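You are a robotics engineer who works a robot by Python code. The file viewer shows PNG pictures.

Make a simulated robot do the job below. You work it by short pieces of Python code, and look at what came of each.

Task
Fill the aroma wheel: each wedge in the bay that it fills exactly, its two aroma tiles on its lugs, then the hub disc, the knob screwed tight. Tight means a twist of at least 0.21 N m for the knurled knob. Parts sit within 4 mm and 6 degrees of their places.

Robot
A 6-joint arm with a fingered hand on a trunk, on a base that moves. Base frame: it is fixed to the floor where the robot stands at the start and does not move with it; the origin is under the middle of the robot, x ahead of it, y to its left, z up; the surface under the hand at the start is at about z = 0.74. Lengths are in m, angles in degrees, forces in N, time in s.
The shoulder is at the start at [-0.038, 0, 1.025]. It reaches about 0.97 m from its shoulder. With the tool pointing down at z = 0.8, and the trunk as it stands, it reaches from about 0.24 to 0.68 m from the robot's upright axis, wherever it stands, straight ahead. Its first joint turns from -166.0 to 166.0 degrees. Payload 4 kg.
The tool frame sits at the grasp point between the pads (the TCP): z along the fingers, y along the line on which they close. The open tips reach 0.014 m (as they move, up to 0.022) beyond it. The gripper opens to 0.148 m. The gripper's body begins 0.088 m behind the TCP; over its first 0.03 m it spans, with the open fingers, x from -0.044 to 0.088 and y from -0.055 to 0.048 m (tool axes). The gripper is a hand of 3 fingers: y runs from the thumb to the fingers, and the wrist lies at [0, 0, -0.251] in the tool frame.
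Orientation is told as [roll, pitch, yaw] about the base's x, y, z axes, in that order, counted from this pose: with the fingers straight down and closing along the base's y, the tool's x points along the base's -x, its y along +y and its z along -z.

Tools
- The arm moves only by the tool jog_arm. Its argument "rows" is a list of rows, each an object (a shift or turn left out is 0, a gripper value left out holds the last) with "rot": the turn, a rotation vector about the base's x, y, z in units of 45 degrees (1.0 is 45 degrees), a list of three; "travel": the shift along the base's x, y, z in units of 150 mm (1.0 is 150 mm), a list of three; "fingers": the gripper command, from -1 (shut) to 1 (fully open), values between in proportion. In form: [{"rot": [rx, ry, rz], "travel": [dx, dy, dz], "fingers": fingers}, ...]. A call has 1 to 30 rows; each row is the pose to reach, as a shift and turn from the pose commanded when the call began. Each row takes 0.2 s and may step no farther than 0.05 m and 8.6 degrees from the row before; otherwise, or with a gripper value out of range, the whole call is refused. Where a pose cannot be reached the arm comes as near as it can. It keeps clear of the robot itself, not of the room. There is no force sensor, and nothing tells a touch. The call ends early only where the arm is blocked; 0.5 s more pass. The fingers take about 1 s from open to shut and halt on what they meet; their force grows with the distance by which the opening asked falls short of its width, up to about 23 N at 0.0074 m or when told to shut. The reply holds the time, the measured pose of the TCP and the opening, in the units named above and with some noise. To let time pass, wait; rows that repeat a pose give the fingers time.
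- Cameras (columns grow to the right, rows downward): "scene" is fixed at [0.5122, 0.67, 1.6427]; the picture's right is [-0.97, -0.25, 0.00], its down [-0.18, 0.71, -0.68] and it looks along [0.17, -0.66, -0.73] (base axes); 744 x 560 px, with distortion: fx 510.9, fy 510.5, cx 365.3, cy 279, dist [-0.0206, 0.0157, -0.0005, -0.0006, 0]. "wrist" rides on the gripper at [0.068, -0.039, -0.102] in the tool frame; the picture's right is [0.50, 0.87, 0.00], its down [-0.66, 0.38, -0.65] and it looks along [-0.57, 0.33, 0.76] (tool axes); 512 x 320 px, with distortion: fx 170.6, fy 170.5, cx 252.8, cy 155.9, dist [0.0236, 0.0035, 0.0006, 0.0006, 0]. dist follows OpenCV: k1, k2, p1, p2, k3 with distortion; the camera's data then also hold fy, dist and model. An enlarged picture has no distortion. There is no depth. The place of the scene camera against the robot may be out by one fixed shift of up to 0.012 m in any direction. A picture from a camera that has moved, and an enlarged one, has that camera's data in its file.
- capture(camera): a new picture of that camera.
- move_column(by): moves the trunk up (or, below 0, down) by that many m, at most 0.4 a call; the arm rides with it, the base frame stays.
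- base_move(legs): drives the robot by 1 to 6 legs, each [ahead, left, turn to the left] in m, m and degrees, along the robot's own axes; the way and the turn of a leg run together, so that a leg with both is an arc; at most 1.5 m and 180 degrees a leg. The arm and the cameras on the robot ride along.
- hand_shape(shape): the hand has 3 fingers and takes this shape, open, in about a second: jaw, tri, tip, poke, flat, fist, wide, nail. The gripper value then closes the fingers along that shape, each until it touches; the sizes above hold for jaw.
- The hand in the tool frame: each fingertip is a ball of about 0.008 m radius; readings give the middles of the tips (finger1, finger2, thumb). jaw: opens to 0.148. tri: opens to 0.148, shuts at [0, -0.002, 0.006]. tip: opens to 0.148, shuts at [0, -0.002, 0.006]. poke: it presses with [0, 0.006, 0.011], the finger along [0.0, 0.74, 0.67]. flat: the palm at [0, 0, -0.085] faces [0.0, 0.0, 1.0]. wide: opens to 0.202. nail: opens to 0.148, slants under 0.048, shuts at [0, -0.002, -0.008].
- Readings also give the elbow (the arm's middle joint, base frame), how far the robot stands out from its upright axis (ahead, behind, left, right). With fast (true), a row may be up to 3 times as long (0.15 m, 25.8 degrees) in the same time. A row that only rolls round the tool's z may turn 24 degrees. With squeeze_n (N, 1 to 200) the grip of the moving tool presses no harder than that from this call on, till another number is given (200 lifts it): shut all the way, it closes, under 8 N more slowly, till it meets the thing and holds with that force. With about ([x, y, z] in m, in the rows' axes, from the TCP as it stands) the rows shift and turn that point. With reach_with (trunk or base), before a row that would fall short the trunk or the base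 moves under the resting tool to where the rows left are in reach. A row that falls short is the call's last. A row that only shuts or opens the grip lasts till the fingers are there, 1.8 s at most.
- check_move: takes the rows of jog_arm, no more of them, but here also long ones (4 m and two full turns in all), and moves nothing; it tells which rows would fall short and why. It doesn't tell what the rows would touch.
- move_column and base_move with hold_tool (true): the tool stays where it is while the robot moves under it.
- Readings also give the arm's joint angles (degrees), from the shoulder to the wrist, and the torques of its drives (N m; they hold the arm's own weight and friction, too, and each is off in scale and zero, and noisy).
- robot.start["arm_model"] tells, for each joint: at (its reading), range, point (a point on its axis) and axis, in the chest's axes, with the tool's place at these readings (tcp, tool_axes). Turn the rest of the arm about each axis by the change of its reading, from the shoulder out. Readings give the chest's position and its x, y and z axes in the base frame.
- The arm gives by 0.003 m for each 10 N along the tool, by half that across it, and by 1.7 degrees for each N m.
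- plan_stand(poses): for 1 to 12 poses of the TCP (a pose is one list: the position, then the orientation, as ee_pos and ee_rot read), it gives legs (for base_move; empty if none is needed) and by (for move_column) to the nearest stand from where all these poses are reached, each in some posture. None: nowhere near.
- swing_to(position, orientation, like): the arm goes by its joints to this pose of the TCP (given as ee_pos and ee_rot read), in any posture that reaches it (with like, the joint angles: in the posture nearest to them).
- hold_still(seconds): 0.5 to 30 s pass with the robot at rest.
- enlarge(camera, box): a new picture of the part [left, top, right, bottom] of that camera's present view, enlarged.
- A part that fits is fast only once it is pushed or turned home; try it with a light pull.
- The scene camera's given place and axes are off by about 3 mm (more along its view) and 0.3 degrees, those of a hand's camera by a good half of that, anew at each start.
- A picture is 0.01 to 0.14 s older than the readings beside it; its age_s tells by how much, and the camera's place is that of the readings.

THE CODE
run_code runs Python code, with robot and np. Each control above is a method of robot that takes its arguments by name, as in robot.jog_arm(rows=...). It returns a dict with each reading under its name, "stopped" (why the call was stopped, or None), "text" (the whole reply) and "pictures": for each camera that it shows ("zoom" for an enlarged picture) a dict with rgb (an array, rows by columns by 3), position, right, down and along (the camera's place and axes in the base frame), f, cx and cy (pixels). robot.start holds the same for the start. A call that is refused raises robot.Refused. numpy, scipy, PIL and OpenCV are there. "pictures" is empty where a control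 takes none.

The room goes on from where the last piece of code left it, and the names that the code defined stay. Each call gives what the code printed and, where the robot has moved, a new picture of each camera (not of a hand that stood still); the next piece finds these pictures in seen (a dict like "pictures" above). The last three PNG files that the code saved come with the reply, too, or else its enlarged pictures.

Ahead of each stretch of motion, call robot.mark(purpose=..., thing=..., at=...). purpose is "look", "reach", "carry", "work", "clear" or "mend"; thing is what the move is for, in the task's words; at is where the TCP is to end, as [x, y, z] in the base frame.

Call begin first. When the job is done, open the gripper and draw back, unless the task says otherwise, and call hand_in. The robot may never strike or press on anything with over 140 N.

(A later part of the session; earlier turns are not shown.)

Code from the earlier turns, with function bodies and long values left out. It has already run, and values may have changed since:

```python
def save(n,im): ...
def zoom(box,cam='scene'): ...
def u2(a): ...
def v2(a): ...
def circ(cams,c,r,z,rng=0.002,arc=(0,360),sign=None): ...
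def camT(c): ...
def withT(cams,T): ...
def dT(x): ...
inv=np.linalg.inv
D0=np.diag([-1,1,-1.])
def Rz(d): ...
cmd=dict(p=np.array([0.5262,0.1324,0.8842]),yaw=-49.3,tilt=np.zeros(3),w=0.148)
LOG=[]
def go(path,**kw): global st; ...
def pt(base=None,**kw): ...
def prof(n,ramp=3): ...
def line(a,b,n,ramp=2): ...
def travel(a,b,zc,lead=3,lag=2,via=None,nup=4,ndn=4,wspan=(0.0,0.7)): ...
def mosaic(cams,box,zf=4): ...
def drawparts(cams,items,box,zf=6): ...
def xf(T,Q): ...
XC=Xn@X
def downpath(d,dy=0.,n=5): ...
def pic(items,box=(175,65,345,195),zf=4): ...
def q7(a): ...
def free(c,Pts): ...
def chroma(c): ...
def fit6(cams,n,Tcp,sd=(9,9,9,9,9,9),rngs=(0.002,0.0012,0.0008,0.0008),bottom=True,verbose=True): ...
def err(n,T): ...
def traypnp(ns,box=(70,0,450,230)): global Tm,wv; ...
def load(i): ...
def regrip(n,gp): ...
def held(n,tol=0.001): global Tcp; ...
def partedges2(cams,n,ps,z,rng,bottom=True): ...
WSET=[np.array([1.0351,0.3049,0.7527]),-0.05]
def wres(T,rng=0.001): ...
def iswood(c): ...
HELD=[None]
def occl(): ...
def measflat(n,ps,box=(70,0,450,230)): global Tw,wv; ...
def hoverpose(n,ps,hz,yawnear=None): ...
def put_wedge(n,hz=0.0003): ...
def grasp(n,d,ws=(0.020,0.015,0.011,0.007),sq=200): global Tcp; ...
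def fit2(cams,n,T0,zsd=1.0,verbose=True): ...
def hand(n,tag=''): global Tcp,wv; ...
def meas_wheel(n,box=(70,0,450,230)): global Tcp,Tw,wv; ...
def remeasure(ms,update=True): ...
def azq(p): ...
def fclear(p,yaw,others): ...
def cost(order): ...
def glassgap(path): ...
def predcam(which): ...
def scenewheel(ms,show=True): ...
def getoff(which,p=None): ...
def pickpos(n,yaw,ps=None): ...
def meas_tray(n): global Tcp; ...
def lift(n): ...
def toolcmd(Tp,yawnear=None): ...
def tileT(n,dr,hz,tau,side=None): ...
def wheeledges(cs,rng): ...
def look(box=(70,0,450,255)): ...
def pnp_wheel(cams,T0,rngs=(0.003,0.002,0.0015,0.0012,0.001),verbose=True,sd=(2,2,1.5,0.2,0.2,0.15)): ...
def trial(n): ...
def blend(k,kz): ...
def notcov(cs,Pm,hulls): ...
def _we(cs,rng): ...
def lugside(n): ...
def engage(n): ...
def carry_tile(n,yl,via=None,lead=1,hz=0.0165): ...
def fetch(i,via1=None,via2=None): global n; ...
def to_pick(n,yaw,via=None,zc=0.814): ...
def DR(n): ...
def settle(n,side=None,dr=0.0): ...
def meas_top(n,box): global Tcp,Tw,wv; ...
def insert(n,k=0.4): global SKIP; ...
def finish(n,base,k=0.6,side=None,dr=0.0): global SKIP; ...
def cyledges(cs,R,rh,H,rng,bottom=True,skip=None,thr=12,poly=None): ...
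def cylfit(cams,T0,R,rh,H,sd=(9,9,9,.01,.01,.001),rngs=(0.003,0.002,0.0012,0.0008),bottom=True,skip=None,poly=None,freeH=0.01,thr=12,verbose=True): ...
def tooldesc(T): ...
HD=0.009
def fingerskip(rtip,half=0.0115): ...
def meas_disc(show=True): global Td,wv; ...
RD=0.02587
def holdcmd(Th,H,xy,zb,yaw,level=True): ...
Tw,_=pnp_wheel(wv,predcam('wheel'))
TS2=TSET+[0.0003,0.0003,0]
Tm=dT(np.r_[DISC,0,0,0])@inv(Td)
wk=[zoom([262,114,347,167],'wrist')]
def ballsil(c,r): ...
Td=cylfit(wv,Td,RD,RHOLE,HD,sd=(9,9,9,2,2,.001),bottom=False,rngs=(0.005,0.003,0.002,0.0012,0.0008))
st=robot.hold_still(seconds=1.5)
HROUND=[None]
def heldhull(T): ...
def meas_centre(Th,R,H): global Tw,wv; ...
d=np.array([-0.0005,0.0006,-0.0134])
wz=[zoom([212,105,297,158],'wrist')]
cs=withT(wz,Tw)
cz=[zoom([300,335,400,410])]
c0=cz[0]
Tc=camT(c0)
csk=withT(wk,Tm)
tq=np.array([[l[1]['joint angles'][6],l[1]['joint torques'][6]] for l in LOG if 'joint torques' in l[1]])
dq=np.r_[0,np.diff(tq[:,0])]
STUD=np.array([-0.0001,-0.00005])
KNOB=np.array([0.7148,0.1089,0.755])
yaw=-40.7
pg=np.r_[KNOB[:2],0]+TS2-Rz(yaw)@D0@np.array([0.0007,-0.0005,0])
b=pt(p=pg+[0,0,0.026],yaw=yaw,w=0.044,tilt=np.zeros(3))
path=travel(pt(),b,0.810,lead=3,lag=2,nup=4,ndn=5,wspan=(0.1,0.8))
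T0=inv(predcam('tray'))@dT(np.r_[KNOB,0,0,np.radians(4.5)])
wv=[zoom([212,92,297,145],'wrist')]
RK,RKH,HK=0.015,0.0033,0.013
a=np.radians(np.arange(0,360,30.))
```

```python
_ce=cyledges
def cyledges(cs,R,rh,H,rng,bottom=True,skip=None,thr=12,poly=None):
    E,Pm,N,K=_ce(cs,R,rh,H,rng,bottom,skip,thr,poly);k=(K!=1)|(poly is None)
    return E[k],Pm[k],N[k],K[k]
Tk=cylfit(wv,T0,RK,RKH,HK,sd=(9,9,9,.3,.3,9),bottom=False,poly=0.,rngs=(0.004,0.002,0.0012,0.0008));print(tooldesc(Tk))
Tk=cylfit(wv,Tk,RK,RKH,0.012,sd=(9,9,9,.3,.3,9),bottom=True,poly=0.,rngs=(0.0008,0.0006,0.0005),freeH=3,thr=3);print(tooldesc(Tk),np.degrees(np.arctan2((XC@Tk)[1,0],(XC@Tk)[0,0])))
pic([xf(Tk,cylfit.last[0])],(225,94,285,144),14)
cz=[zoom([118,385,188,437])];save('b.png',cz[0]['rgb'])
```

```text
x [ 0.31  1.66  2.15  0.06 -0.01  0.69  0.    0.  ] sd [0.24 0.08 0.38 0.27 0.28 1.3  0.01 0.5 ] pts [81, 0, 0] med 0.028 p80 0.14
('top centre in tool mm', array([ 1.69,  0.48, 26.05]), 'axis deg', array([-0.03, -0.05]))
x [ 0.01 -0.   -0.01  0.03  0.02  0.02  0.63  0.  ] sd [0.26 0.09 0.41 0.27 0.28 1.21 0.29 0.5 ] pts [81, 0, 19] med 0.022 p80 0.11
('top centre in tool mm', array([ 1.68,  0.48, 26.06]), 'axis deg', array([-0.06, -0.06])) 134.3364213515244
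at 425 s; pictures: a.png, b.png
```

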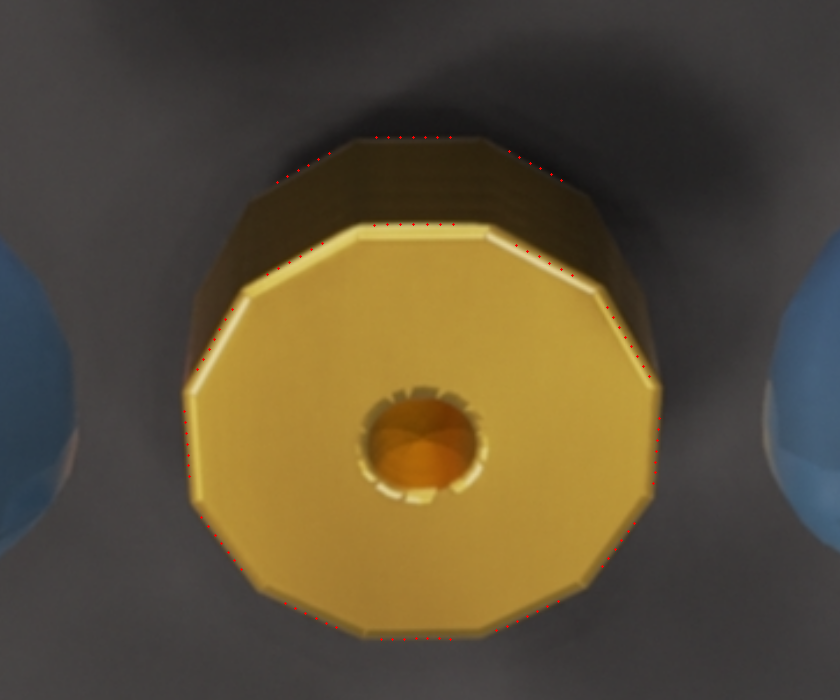

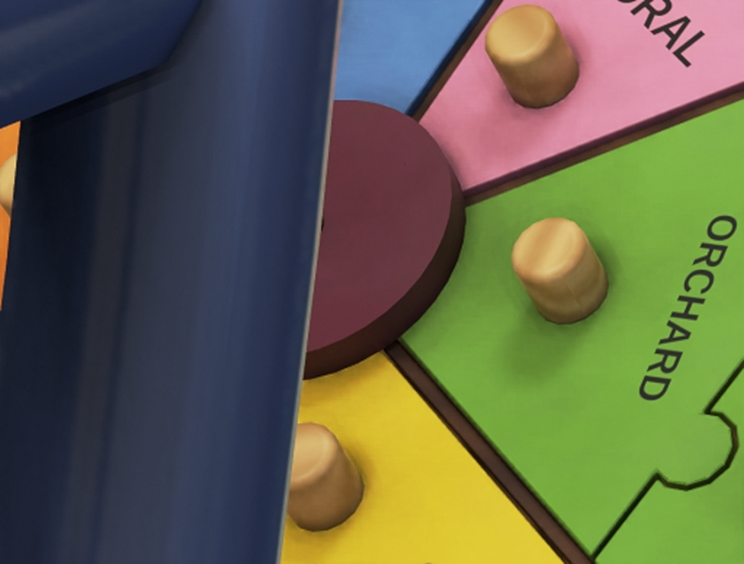

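```python
RK,HK=0.0152,0.0134
Tk=cylfit(wv,Tk,RK,RKH,0.0128,sd=(9,9,9,.3,.3,9),bottom=False,poly=0.,rngs=(0.0012,0.0008,0.0006));print(tooldesc(Tk))
M=XC@Tk;d=Rz(cmd['yaw'])@D0@np.r_[0.7*(M[:2,3]-[0.0007,-0.0006]),0];d[2]=-0.0262;print(d)
path=downpath(d,0,5);e=path[-1]
go(path+[pt(e,w=w) for w in (0.038,0.0335,0.029,0.024)],squeeze_n=6);print(st['fingertips'],st['joint torques'])
M[:3,3]=[0.0007,-0.0006,0.0022];Tk=inv(XC)@M
def meas_knob(show=True,rngs=(0.003,0.002,0.0012,0.0008),mask=True,tilt=2):
    global wv,Tk
    wv=[zoom([212,112,297,165],'wrist')]
    Tk=cylfit(wv,Tk,RK,RKH,0.0128,sd=(9,9,9,tilt,tilt,9),bottom=False,poly=0.,rngs=rngs,skip=fingerskip(0.020,0.0065) if mask else None)
    M=XC@Tk;print(tooldesc(Tk),'turn',round((np.degrees(np.arctan2(M[1,0],M[0,0])))%30-15,2))
    if show: pic([xf(Tk,cylfit.last[0])],(215,113,295,164),10)
meas_knob()
```

```text
x [ 0.99 -0.26 -1.7   0.03  0.01  0.02  0.    0.  ] sd [0.25 0.09 0.39 0.27 0.28 1.34 0.01 0.5 ] pts [81, 0, 0] med 0.029 p80 0.14
('top centre in tool mm', array([ 0.8 ,  1.01, 27.76]), 'axis deg', array([-0.09, -0.07]))
[ 0.0006811   0.00090392 -0.0262    ]
t 427.8 cmd [0.713  0.1043 0.761 ] -40.7 ee [0.7131, 0.1033, 0.7574] [0.3, 0.3, -40.4] w 0.0306 q [9.0, 18.7, 0.0, 102.5, 3.0, 46.4, -125.5] 
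[[0.0182, 0.0115, 0.0041], [-0.0169, 0.0106, 0.0047], [-0.0005, -0.0217, 0.0055]] [1.07, -17.83, 0.52, -5.5, -0.04, 0.11, -0.12]
x [ 0.56  0.75  1.87 -0.8  -0.67 -3.04  0.    0.  ] sd [0.39 0.14 0.51 0.84 0.64 1.83 0.01 0.5 ] pts [46, 0, 0] med 0.025 p80 0.06
('top centre in tool mm', array([0.84, 0.32, 0.33]), 'axis deg', array([0.95, 0.03])) turn 2.35
at 428 s; pictures: scene, wrist, a.png
```

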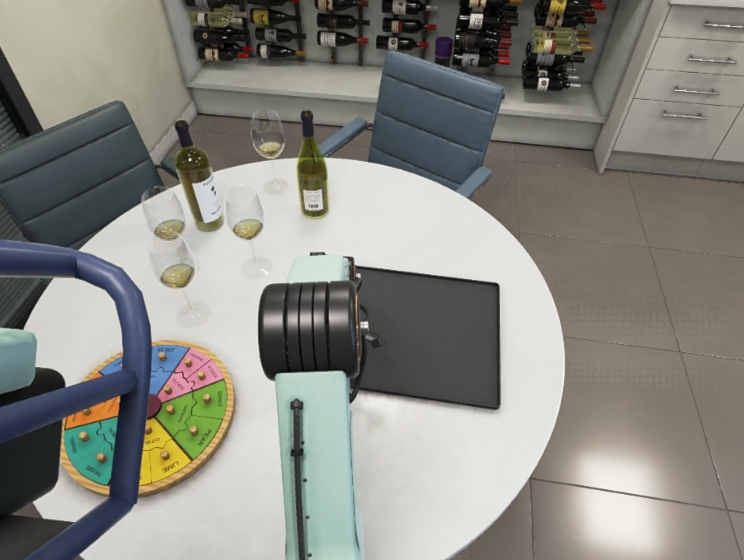

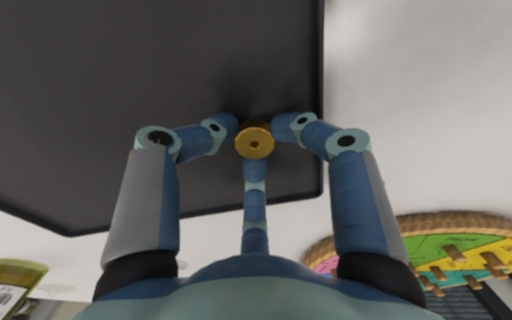

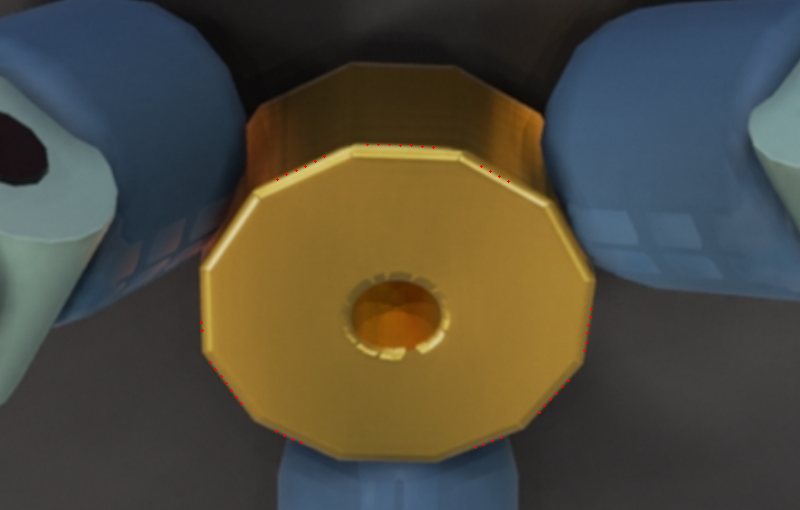

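```python
meas_knob(False,mask=False,rngs=(0.0012,0.0008,0.0006))
robot.mark(purpose='carry',thing='knob',at=holdcmd(Tk,HK,STUD,0.027,35.)['p'].tolist())
a=pt();go(line(a,pt(p=a['p']+[0,0,0.006]),4));print(st['fingertips']);meas_knob(mask=False,rngs=(0.002,0.0012,0.0008,0.0006))
```

```text
x [ 0.05  0.01 -0.06 -0.16  0.07 -0.2   0.    0.  ] sd [0.27 0.08 0.38 0.56 0.48 1.3  0.01 0.5 ] pts [81, 0, 0] med 0.027 p80 0.1
('top centre in tool mm', array([0.81, 0.36, 0.38]), 'axis deg', array([1.01, 0.19])) turn 2.54
t 429.0 cmd [0.713  0.1043 0.767 ] -40.7 ee [0.7117, 0.1043, 0.7656] [0.3, 0.3, -40.4] w 0.03 q [9.1, 18.0, 0.0, 102.5, 3.0, 47.1, -125.5] 
[[0.018, 0.0103, 0.0038], [-0.0169, 0.0106, 0.0047], [-0.0005, -0.0217, 0.0055]]
x [-0.04  0.05  0.15  0.21 -0.39 -0.32  0.    0.  ] sd [0.3  0.11 0.41 0.7  0.51 1.37 0.01 0.5 ] pts [81, 0, 0] med 0.022 p80 0.22
('top centre in tool mm', array([0.88, 0.38, 0.24]), 'axis deg', array([ 1.15, -0.22])) turn 2.86
at 429 s; pictures: scene, wrist, a.png
```

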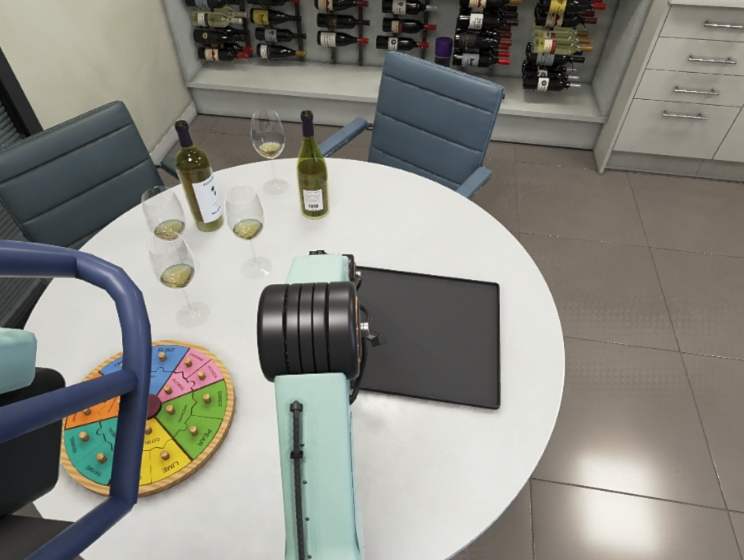

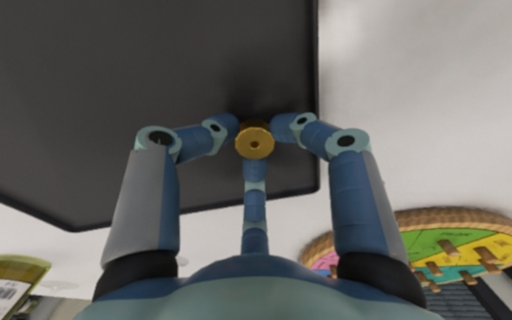

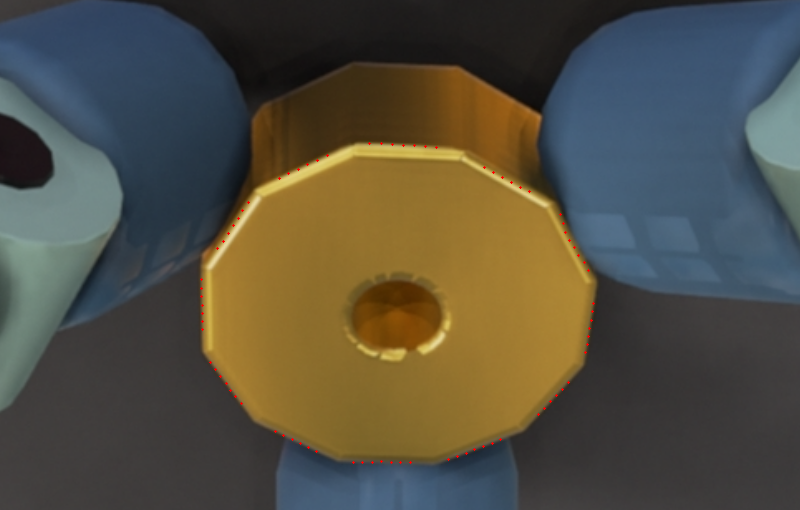

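```python
for R in (0.0150,0.0151,0.0152,0.0153):
    T0=inv(Tm)@dT(np.r_[0.7160,0.1090,0.7555,0,0,np.radians(4.5)])
    up=XC@T0
    T=cylfit(wk,T0,R,RKH,0.0128,sd=(9,9,9,.05,.05,9),bottom=False,poly=0.,rngs=(0.003,0.002,0.0012,0.0008),verbose=False)
    T=cylfit(wk,T,R,RKH,0.0128,sd=(9,9,9,.05,.05,9),bottom=True,poly=0.,rngs=(0.0008,0.0006,0.0005),freeH=3,thr=3)
    print(R,((Tm@T)[:3,3]*1000).round(2))
save('a.png',drawparts(wk,[xf(T,cylfit.last[0])],[280,116,330,166],12))
```

```text
x [ 0.12 -0.08 -0.15 -0.   -0.    0.19 -0.61  0.  ] sd [0.33 0.21 0.42 0.05 0.05 1.33 0.25 0.5 ] pts [81, 0, 27] med 0.036 p80 0.22
0.015 [714.83 110.14 757.38]
x [ 0.12 -0.08 -0.15 -0.   -0.    0.19 -0.53  0.  ] sd [0.33 0.21 0.42 0.05 0.05 1.33 0.25 0.5 ] pts [81, 0, 27] med 0.035 p80 0.22
0.0151 [715.45 109.81 756.54]
x [-0.1   0.06  0.12 -0.   -0.    0.2  -0.63  0.  ] sd [0.32 0.21 0.41 0.05 0.05 1.31 0.24 0.5 ] pts [81, 0, 27] med 0.043 p80 0.18
0.0152 [715.81 109.62 755.99]
x [-0.09  0.06  0.11 -0.   -0.    0.2  -0.55  0.  ] sd [0.32 0.21 0.42 0.05 0.05 1.31 0.24 0.5 ] pts [81, 0, 27] med 0.043 p80 0.19
0.0153 [716.43 109.29 755.14]
at 429 s; pictures: a.png
```

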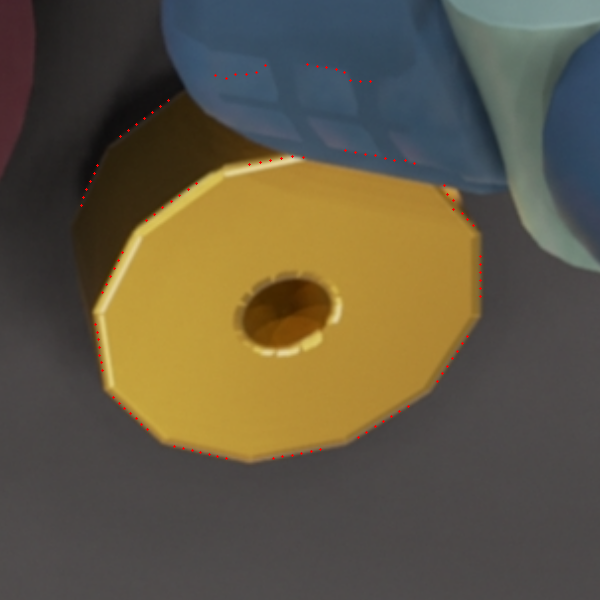

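```python
WSET[0]=np.array([1.0350,0.3048,0.7549]);WSET[1]=-0.28
Tk=cylfit(wv,Tk,RK,RKH,0.0128,sd=(9,9,9,1,1,9),bottom=True,poly=0.,rngs=(0.0008,0.0006,0.0005),freeH=0.2);print(tooldesc(Tk))
b=holdcmd(Tk,HK,STUD,0.0355,35.,level=False);path=travel(pt(),b,0.810,lead=3,lag=3,nup=6,ndn=5)
print(b,len(path),glassgap(path),q7(b))
go(path);meas_knob(False,mask=False,rngs=(0.002,0.0012,0.0008,0.0006));meas_centre(Tk,RK,HK)
wz=[zoom([212,105,297,158],'wrist')];save('b.png',np.clip(mosaic(wz,[215,106,295,157],9)[0]*1.3,0,255).astype(np.uint8))
```

```text
x [ 0.68 -0.14 -0.55  0.27  0.92  0.37  0.01  0.  ] sd [0.23 0.08 0.34 0.47 0.53 1.27 0.17 0.5 ] pts [81, 0, 19] med 0.031 p80 0.11
('top centre in tool mm', array([0.27, 0.73, 0.77]), 'axis deg', array([0.29, 0.2 ]))
{'p': array([1.03545759, 0.30430576, 0.80457374]), 'yaw': 35.0, 'tilt': array([0., 0., 0.]), 'w': np.float64(0.024)} 18 0.10124406010324664 -155.89979915301066
t 433.1 cmd [1.0355 0.3043 0.8046] 35.0 ee [1.0363, 0.3035, 0.8042] [0.1, 0.1, 35.4] w 0.0287 q [-36.6, 22.5, 0.0, 90.9, -9.4, 56.6, -149.2] 
x [ 0.14  0.3  -1.24  1.93  0.86 -2.7   0.    0.  ] sd [0.37 0.1  0.51 0.54 0.55 1.5  0.01 0.5 ] pts [81, 0, 0] med 0.048 p80 0.13
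('top centre in tool mm', array([0.36, 1.05, 2.02]), 'axis deg', array([-1.62, -0.68])) turn 5.2
wheel [9, 96, 0, 0, 0, 0, 970] med 0.64 x [ 1.35  0.35  0.85 -0.08  0.19  0.26] sd [0.08 0.09 0.08]
wheel offset [1033.6  304.4  754. ] yaw -0.54 tilt [-0.08  0.19]
underside centre mm [ 0.6   0.45 35.12] axis [1.91 0.47]
at 433 s; pictures: scene, wrist, a.png, b.png
```

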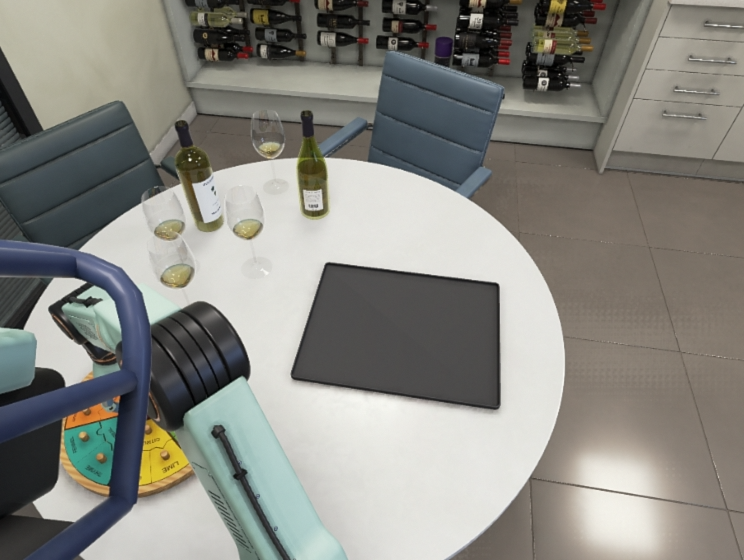

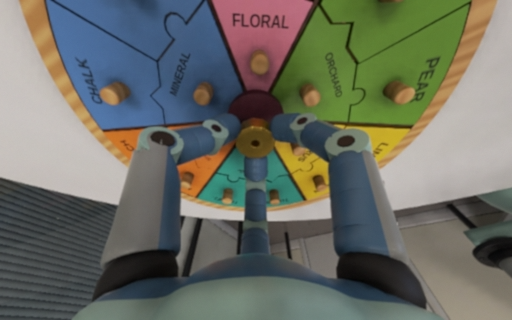

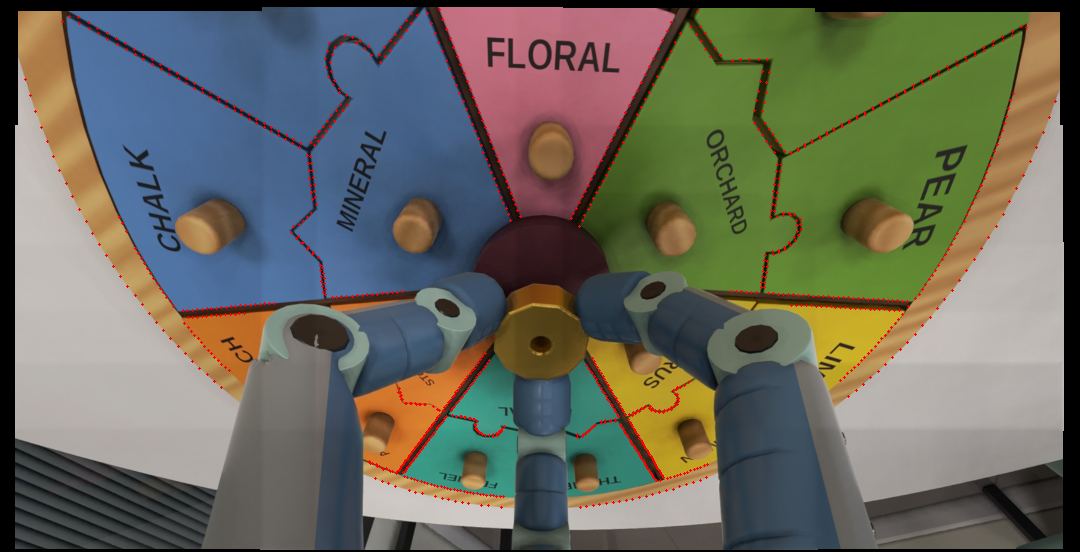

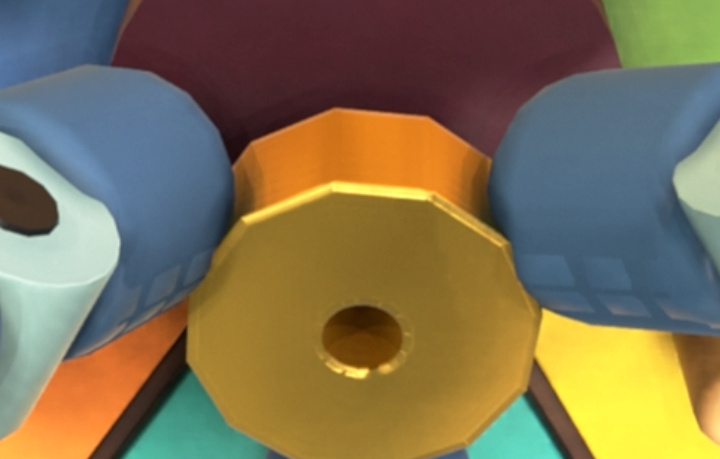

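```python
Tk0=Tk.copy()
d=np.array([-0.0006,-0.0004,-0.0088]);a=pt()
go([pt(a,p=a['p']+d*[l,l,v]) for l,v in zip((0.8,1,1,1,1,1),(0.1,0.3,0.55,0.75,0.9,1))]);print(st['joint torques'],st['fingertips'])
def knobfit(show=True,mask=False):
    global wv,Tk
    meas_knob(False,mask=mask,rngs=(0.002,0.0012,0.0008,0.0006))
    Tk=cylfit(wv,Tk,RK,RKH,0.0128,sd=(9,9,9,1,1,9),bottom=True,poly=0.,rngs=(0.0008,0.0006,0.0005),freeH=0.1,verbose=False);print(tooldesc(Tk))
    if show: save('b.png',np.clip(drawparts(wv,[xf(Tk,cylfit.last[0])],[215,113,295,164],10)*1.2,0,255).astype(np.uint8))
knobfit();meas_centre(Tk,RK,HK)
```

```text
t 434.5 cmd [1.0349 0.3039 0.7958] 35.0 ee [1.035, 0.3038, 0.7968] [0.1, 0.0, 35.3] w 0.0288 q [-36.5, 22.9, 0.0, 91.5, -9.4, 55.5, -149.2] 
[-2.46, -17.44, 0.28, -4.55, 0.05, 0.09, -0.04] [[0.0183, 0.0115, 0.0054], [-0.0158, 0.0101, 0.0056], [-0.0001, -0.0208, 0.0055]]
x [-0.64  0.11  1.23 -0.48  0.08 -0.1   0.    0.  ] sd [0.32 0.08 0.43 0.54 0.53 1.5  0.01 0.5 ] pts [81, 0, 0] med 0.049 p80 0.13
('top centre in tool mm', array([0.89, 0.71, 0.77]), 'axis deg', array([-1.38, -0.26])) turn 5.3
('top centre in tool mm', array([1.  , 0.64, 0.68]), 'axis deg', array([-1.21, -0.35]))
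wheel [8, 86, 0, 0, 0, 0, 952] med 0.64 x [ 1.11  0.47  2.97 -0.13  0.1   0.26] sd [0.08 0.09 0.08]
wheel offset [1033.9  304.3  751.9] yaw -0.54 tilt [-0.13  0.1 ]
underside centre mm [-0.4  -0.53 29.77] axis [1.29 0.55]
at 434 s; pictures: scene, wrist, b.png, a.png
```

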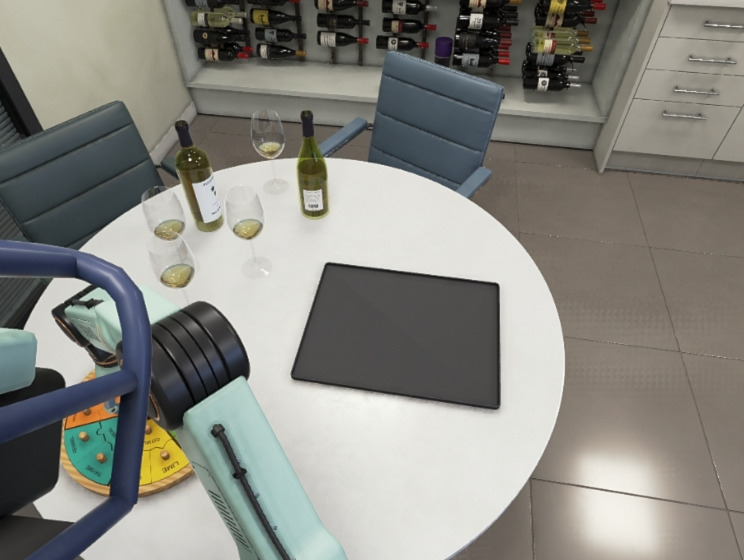

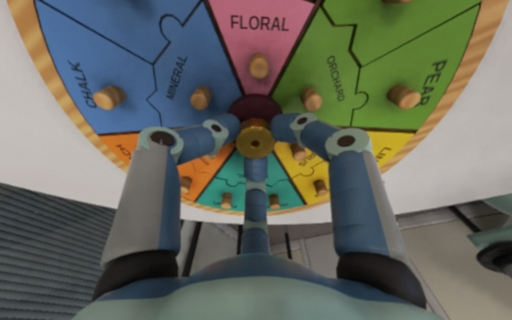

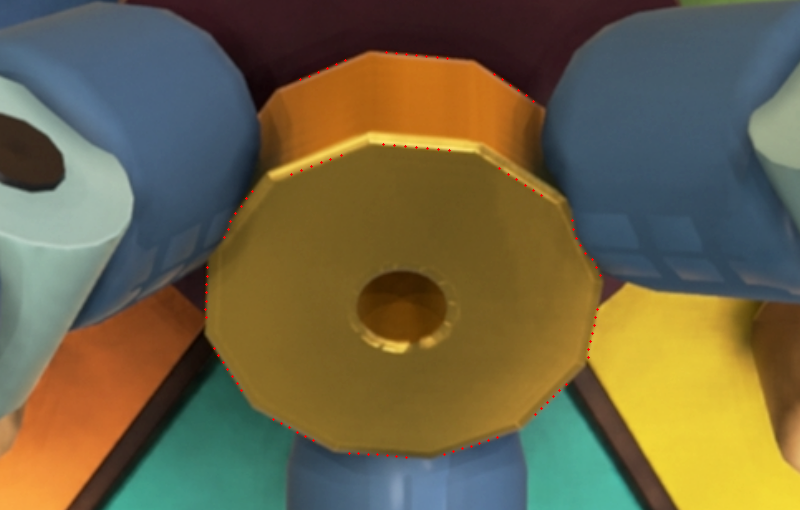

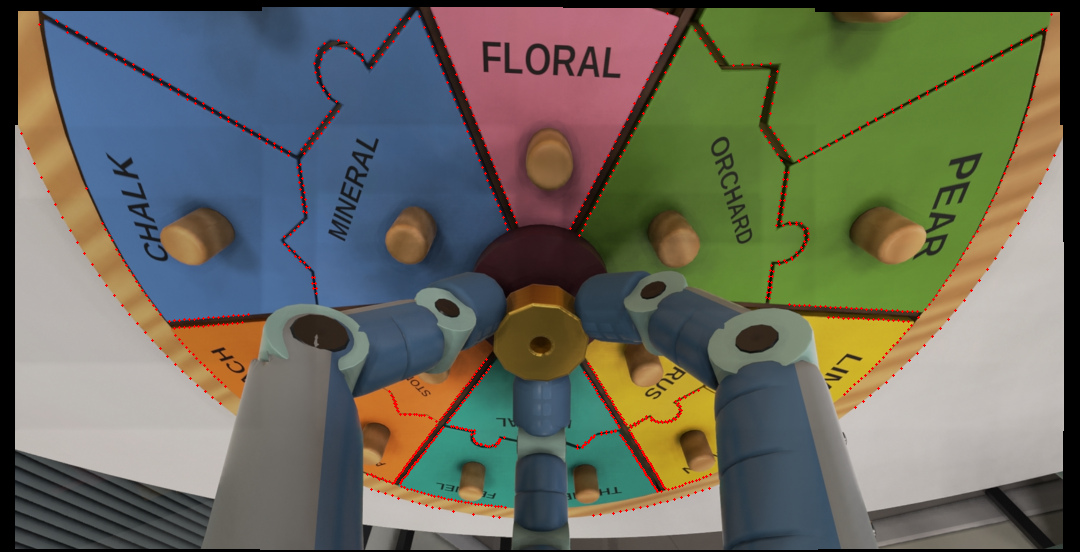

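```python
_ce2=_ce
def cyledges(cs,R,rh,H,rng,bottom=True,skip=None,thr=12,poly=None):
    E,Pm,N,K=_ce(cs,R,rh,H,rng,bottom,skip,thr,poly)
    if poly is None: return E,Pm,N,K
    dv=(cs[0]['position']-Pm)[:,:2];f=(dv*N[:,:2]).sum(1)/np.linalg.norm(dv,axis=1)
    k=(K==2)|((K==0)&((f<0.25)|(not bottom)))
    return E[k],Pm[k],N[k],K[k]
def knobfit(show=True,rngs=(0.0025,0.0015,0.001,0.0007),tilt=0.7):
    global wv,Tk
    wv=[zoom([212,110,297,163],'wrist')]
    Tk=cylfit(wv,Tk,RK,RKH,0.0128,sd=(9,9,9,tilt,tilt,9),bottom=True,poly=0.,rngs=rngs,freeH=0.05,verbose=True)
    M=XC@Tk;print(tooldesc(Tk),'turn',round((np.degrees(np.arctan2(M[1,0],M[0,0])))%30-15,2))
    if show: save('b.png',np.clip(drawparts(wv,[xf(Tk,cylfit.last[0])],[215,111,295,162],10)*1.2,0,255).astype(np.uint8))
knobfit();M=Tw@Tk;print('underside',((xf(M,np.array([0,0,-HK]))-np.r_[STUD,0])*1000).round(2),np.degrees(M[:2,2]).round(2))
def roll(dy,dz=0.,step=24.,w=None):
    """rows of an even roll about the upright, eased at both ends"""
    n=2
    while np.diff(np.r_[0,prof(n,2)]).max()*abs(dy)>step-0.1: n+=1
    a=pt();return [pt(a,yaw=a['yaw']+dy*s,p=a['p']+[0,0,dz*s],w=a['w'] if w is None else w) for s in prof(n,2)]
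robot.mark(purpose='work',thing='knob',at=cmd['p'].tolist())
p=roll(-120);print([round(q['yaw'],1) for q in p]);go(p);print(st['joint torques'],st['fingertips'])
knobfit();meas_centre(Tk,RK,HK)
```

```text
x [ 0.    0.01 -0.02 -0.08 -0.14 -0.05 -0.    0.  ] sd [0.17 0.07 0.25 0.52 0.59 1.34 0.05 0.5 ] pts [52, 0, 19] med 0.028 p80 0.05
('top centre in tool mm', array([1.01, 0.65, 0.7 ]), 'axis deg', array([-1.05, -0.38])) turn 5.35
underside [-0.38 -0.5  29.76] [1.17 0.43]
[np.float64(28.1), np.float64(9.6), np.float64(-13.5), np.float64(-36.5), np.float64(-59.6), np.float64(-78.1), np.float64(-85.0)]
t 436.2 cmd [1.0349 0.3039 0.7958] -85.0 ee [1.0357, 0.3039, 0.7952] [0.1, 0.3, -84.9] w 0.0286 q [-36.2, 23.0, 0.0, 91.6, -8.9, 55.1, -29.5] 
[-2.4, -19.59, -0.02, -6.1, -0.03, 0.11, -0.02] [[0.0161, 0.011, 0.0051], [-0.0171, 0.0095, 0.0052], [-0.0001, -0.0208, 0.0055]]
x [ 1.51 -0.36 -2.76 -0.02 -0.08 -1.22  0.    0.  ] sd [0.18 0.09 0.3  0.53 0.64 1.38 0.05 0.5 ] pts [55, 0, 24] med 0.038 p80 0.25
('top centre in tool mm', array([-0.33,  1.36,  3.48]), 'axis deg', array([-0.98, -0.41])) turn 6.57
wheel [14, 78, 0, 0, 0, 0, 1013] med 0.51 x [ 0.44 -0.83  0.46  0.31 -0.2   0.14] sd [0.08 0.08 0.08]
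wheel offset [1034.6  305.7  754.4] yaw -0.42 tilt [ 0.31 -0.2 ]
underside centre mm [ 1.86 -1.63 24.46] axis [-0.52 -1.32]
at 436 s; pictures: scene, wrist, b.png, a.png
```

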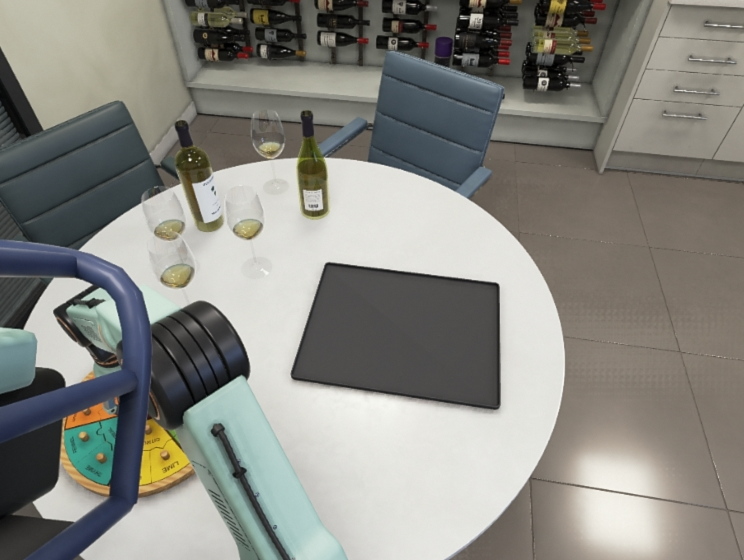

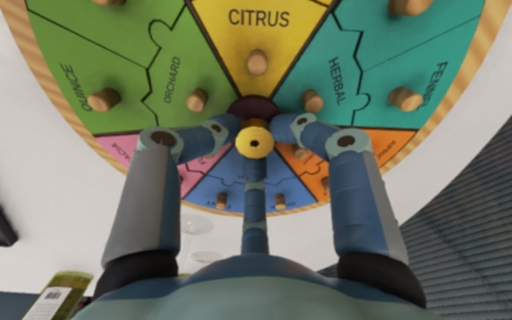

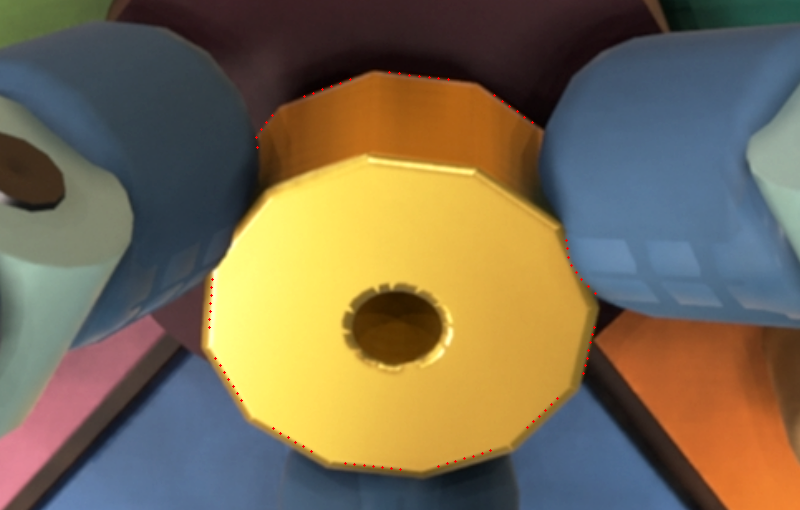

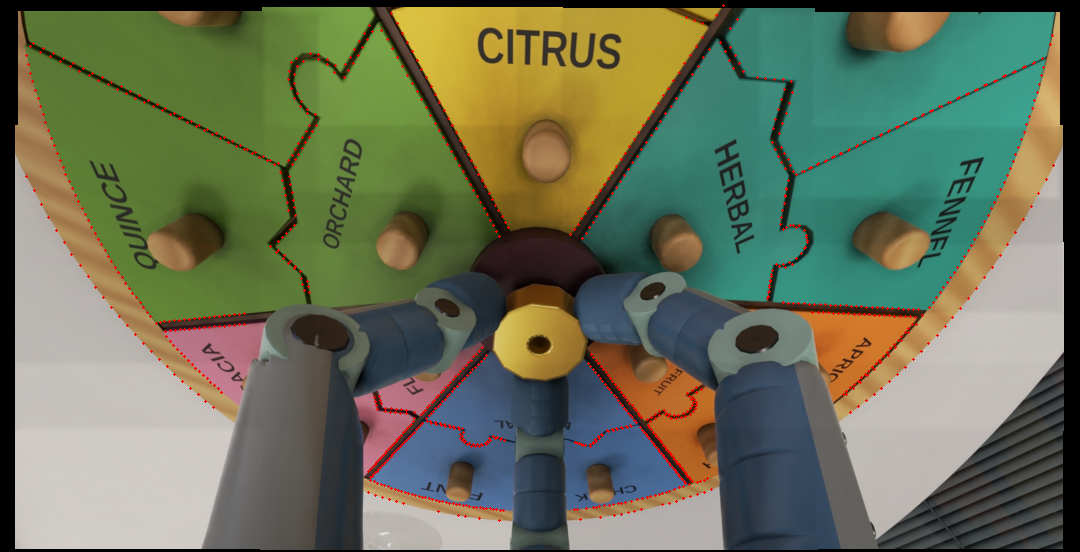

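```python
def trygo(path,alt):
    try: return go(path)
    except robot.Refused as e:
        print('refused:',str(e)[:300]);return go(alt())
p=roll(-195,-0.0025);print([round(q['yaw'],1) for q in p],q7(p[-1]))
def alt():
    a=pt();b=pt(a,p=a['p']-[0,0,0.0025],yaw=a['yaw']-7);r=roll(-188)
    return [b]+[pt(q,p=b['p'],yaw=q['yaw']-7) for q in r]
trygo(p,alt);print(st['joint torques'],st['fingertips'])
def knobfit2(show=True):
    """keeps the distance of the last fit (the chamfer's two edges make the size unsure) and reads the direction"""
    global wv,Tk
    wv=[zoom([212,110,297,163],'wrist')];M=XC@Tk;M[:3,3]=[0.9,0.7,0.8];M[:3,3]*=1e-3
    T=cylfit(wv,inv(XC)@M,RK,RKH,0.0128,sd=(9,9,9,.5,.5,9),bottom=True,poly=0.,rngs=(0.0025,0.0015,0.001,0.0007),freeH=0.05,verbose=False)
    Tk=T;M=XC@Tk;print(tooldesc(Tk),'turn',round((np.degrees(np.arctan2(M[1,0],M[0,0])))%30-15,2),'med',np.median(abs(cylfit.last[1])).round(3))
    if show: save('b.png',np.clip(drawparts(wv,[xf(Tk,cylfit.last[0])],[215,111,295,162],10)*1.2,0,255).astype(np.uint8))
def knobz():
    c=Tw[:3,3];d=Tw[:3,:3]@Tk[:3,3];s=((STUD-c[:2])@d[:2])/(d[:2]@d[:2]);P=c+s*d
    print('knob underside if on the axis',round((P[2]-HK)*1000,2),'cross error',((P[:2]-STUD)*1000).round(2),'TCP over floor',round((Tw@inv(XC))[2,3]*1000,2))
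knobfit2();meas_centre(Tk,RK,HK);knobz()
```

```text
[np.float64(-92.1), np.float64(-111.2), np.float64(-134.9), np.float64(-158.7), np.float64(-182.5), np.float64(-206.3), np.float64(-230.1), np.float64(-253.8), np.float64(-272.9), np.float64(-280.0)] 159.03139836118615
t 438.6 cmd [1.0349 0.3039 0.7933] -280.0 ee [1.0351, 0.3043, 0.7926] [0.1, -0.1, 79.9] w 0.0286 q [-36.4, 23.2, 0.0, 91.8, -9.3, 55.0, 166.2] 
[0.16, -20.15, 0.26, -7.18, -0.65, -0.42, -0.04] [[0.0161, 0.011, 0.0051], [-0.0177, 0.011, 0.0055], [-0.0001, -0.0208, 0.0055]]
('top centre in tool mm', array([-0.16,  1.21,  2.03]), 'axis deg', array([-0.95, -0.31])) turn 4.65 med 0.026
wheel [20, 87, 1, 0, 0, 0, 1008] med 0.48 x [ 0.36  2.77  0.33 -0.01  0.08  0.01] sd [0.08 0.08 0.08]
wheel offset [1034.6  302.   754.6] yaw -0.29 tilt [-0.01  0.08]
underside centre mm [-0.95  2.08 23.27] axis [0.54 0.9 ]
knob underside if on the axis 26.47 cross error [0.06 0.02] TCP over floor 38.7
at 439 s; pictures: scene, wrist, b.png, a.png
```

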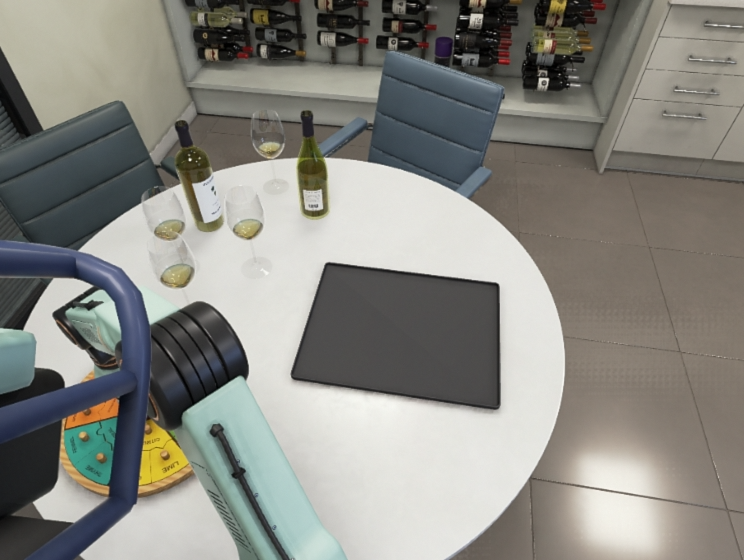

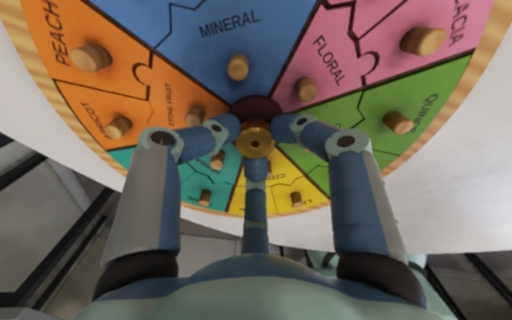

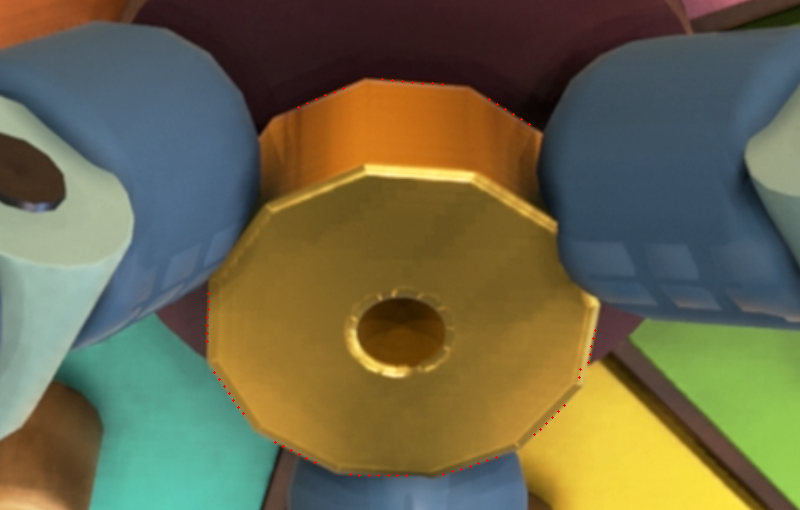

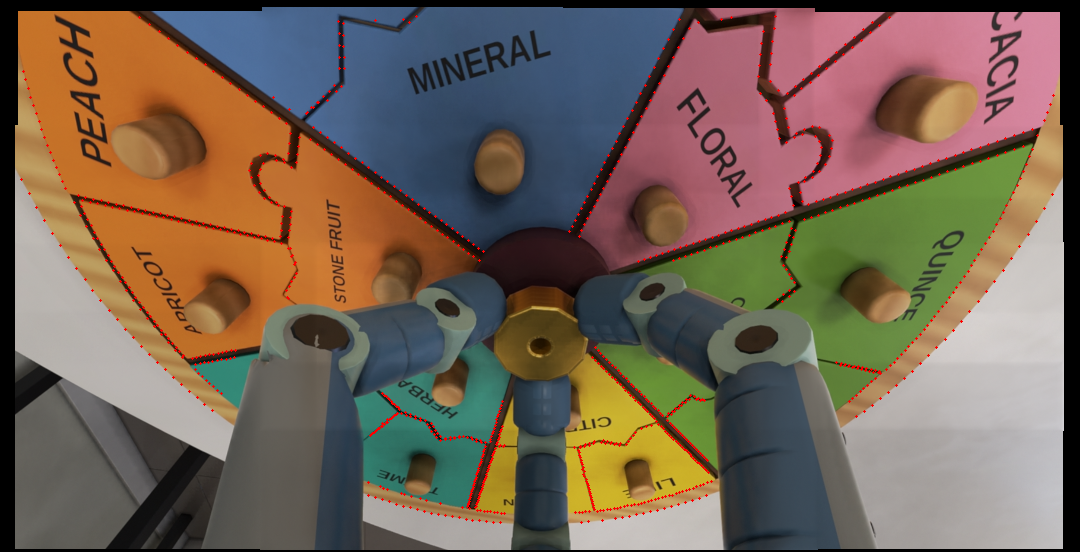

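```python
def rewind(yaw,dz,xy=None,w=0.039,bump=0.003):
    a=pt();r=roll(yaw-a['yaw'],dz,w=w);N=len(r)
    for i,q in enumerate(r):
        s=(q['yaw']-a['yaw'])/(yaw-a['yaw']);q['p'][2]+=bump*min(1,np.sin(np.pi*s)*2.5)
        if xy is not None: q['p'][:2]+=(np.array(xy)-a['p'][:2])*s
    return [pt(a,w=w)]+r
p=rewind(45.3,-0.0003,(1.0351,0.3040),bump=0.0);print(len(p))
go(p);print(st['joint torques'],st['fingertips'])
knobfit2();meas_centre(Tk,RK,HK);knobz()
T=cylfit(wv0 if False else [zoom([212,110,297,163],'wrist')],Tk,RK,RKH,0.0128,sd=(9,9,9,9,9,9),bottom=True,poly=0.,rngs=(0.001,0.0007),freeH=0.05);print(tooldesc(T))
```

```text
17
t 443.0 cmd [1.0351 0.304  0.793 ] 45.3 ee [1.0347, 0.3034, 0.7923] [0.3, 0.1, 45.6] w 0.0383 q [-36.3, 23.3, 0.0, 91.7, -9.4, 55.1, -159.6] 
[-2.06, -18.73, 0.24, -6.08, -0.11, 0.03, -0.06] [[0.0242, 0.0146, 0.0068], [-0.0225, 0.0135, 0.006], [-0.0004, -0.0272, 0.0064]]
('top centre in tool mm', array([-1.9 ,  1.62,  1.64]), 'axis deg', array([-0.83, -0.16])) turn 0.05 med 0.022
wheel [3, 83, 0, 0, 0, 0, 929] med 0.56 x [-0.18  0.39  0.35 -0.04  0.23  0.23] sd [0.09 0.09 0.09]
wheel offset [1035.1  304.4  754.6] yaw -0.51 tilt [-0.04  0.23]
underside centre mm [ 0.02  2.02 23.38] axis [0.92 0.53]
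knob underside if on the axis 26.14 cross error [-0.26  0.06] TCP over floor 38.42
x [ 0.    0.1   0.04 -0.78  0.27 -0.1  -0.    0.  ] sd [0.18 0.13 0.35 0.93 1.07 1.38 0.05 0.5 ] pts [47, 0, 19] med 0.023 p80 0.06
('top centre in tool mm', array([-1.83,  1.69,  1.6 ]), 'axis deg', array([-0.47,  0.59]))
at 443 s; pictures: scene, wrist, b.png, a.png
```

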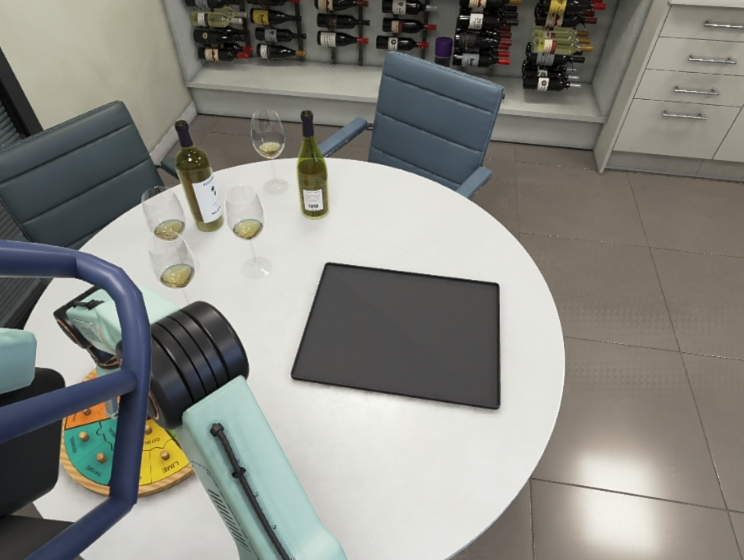

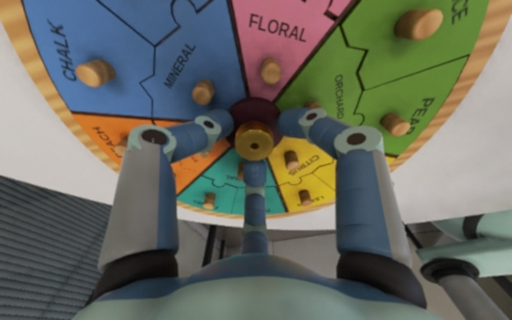

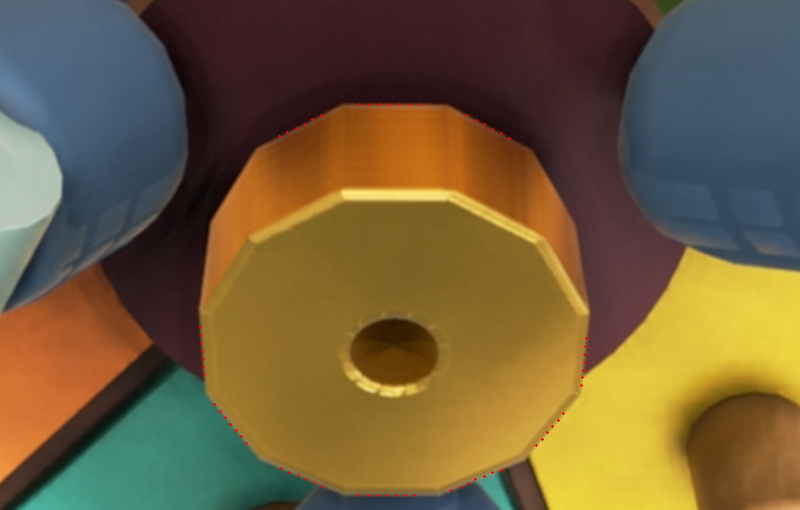

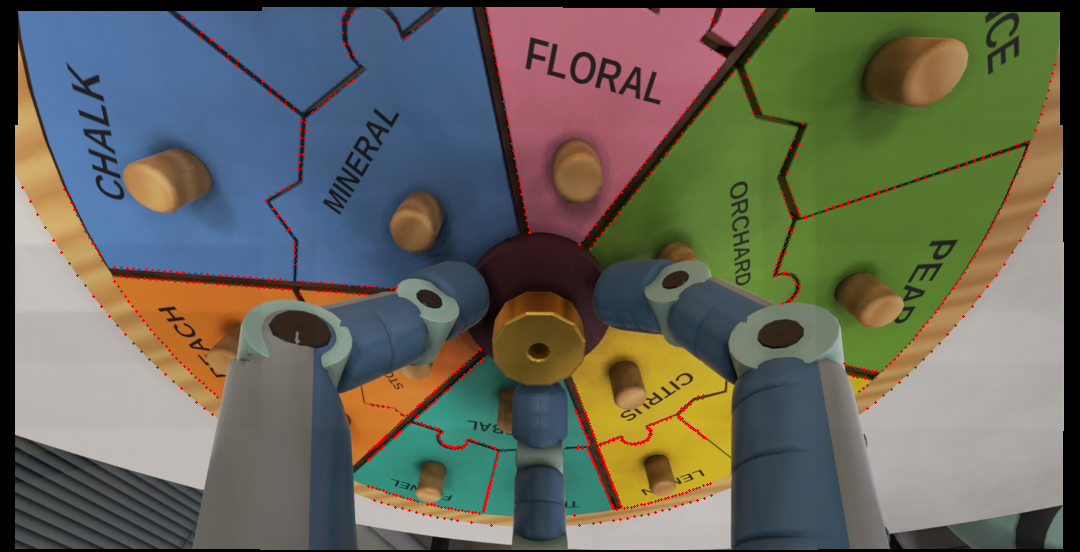

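```python
RK=0.01487;HK=0.0132
def knobfit2(show=True):
    global wv,Tk
    wv=[zoom([212,110,297,163],'wrist')];M=XC@Tk
    T=cylfit(wv,inv(XC)@M,RK,RKH,0.0126,sd=(9,9,9,.5,.5,9),bottom=True,poly=0.,rngs=(0.003,0.002,0.0012,0.0007),freeH=0.05,verbose=False)
    Tk=T;M=XC@Tk;tn=(np.degrees(np.arctan2(M[1,0],M[0,0])))%30-15;print(tooldesc(Tk),'turn',round(tn,2),'med',np.median(abs(cylfit.last[1])).round(3))
    if show: save('b.png',np.clip(drawparts(wv,[xf(Tk,cylfit.last[0])],[215,111,295,162],10)*1.2,0,255).astype(np.uint8))
    return tn
knobfit2(False);knobz()
def stroke(dy,dz,sq=6,ws=(0.033,0.029,0.024)):
    a=pt();pre=[pt(a,w=w) for w in ws];r=roll(dy,dz,w=ws[-1]);go(pre+r,squeeze_n=sq);print(st['joint torques'],st['fingertips'])
stroke(-325.3,-0.002)
tn=knobfit2();meas_centre(Tk,RK,HK);knobz()
```

```text
('top centre in tool mm', array([-0.47,  0.78, -0.51]), 'axis deg', array([-0.75, -0.07])) turn -0.08 med 0.02
knob underside if on the axis 26.36 cross error [-0.26  0.06] TCP over floor 38.42
t 447.7 cmd [1.0351 0.304  0.791 ] -280.0 ee [1.0359, 0.3045, 0.7907] [0.3, 0.3, 80.0] w 0.03 q [-36.6, 23.5, 0.0, 91.7, -9.9, 54.9, 166.7] 
[-0.26, -18.03, 0.2, -4.72, -0.19, 0.32, -0.06] [[0.0169, 0.0094, 0.0056], [-0.0178, 0.0105, 0.0043], [0.0001, -0.0192, 0.0048]]
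('top centre in tool mm', array([ 0.64,  1.39, -1.16]), 'axis deg', array([-0.73,  0.1 ])) turn -6.14 med 0.024
wheel [20, 81, 1, 0, 0, 0, 996] med 0.49 x [ 0.89  1.79  0.73 -0.35  0.31 -0.04] sd [0.08 0.08 0.08]
wheel offset [1034.   302.9  754.2] yaw -0.24 tilt [-0.35  0.31]
underside centre mm [-0.38  0.5  24.78] axis [0.34 1.08]
knob underside if on the axis 25.82 cross error [0.01 0.  ] TCP over floor 36.8
at 448 s; pictures: scene, wrist, b.png, a.png
```

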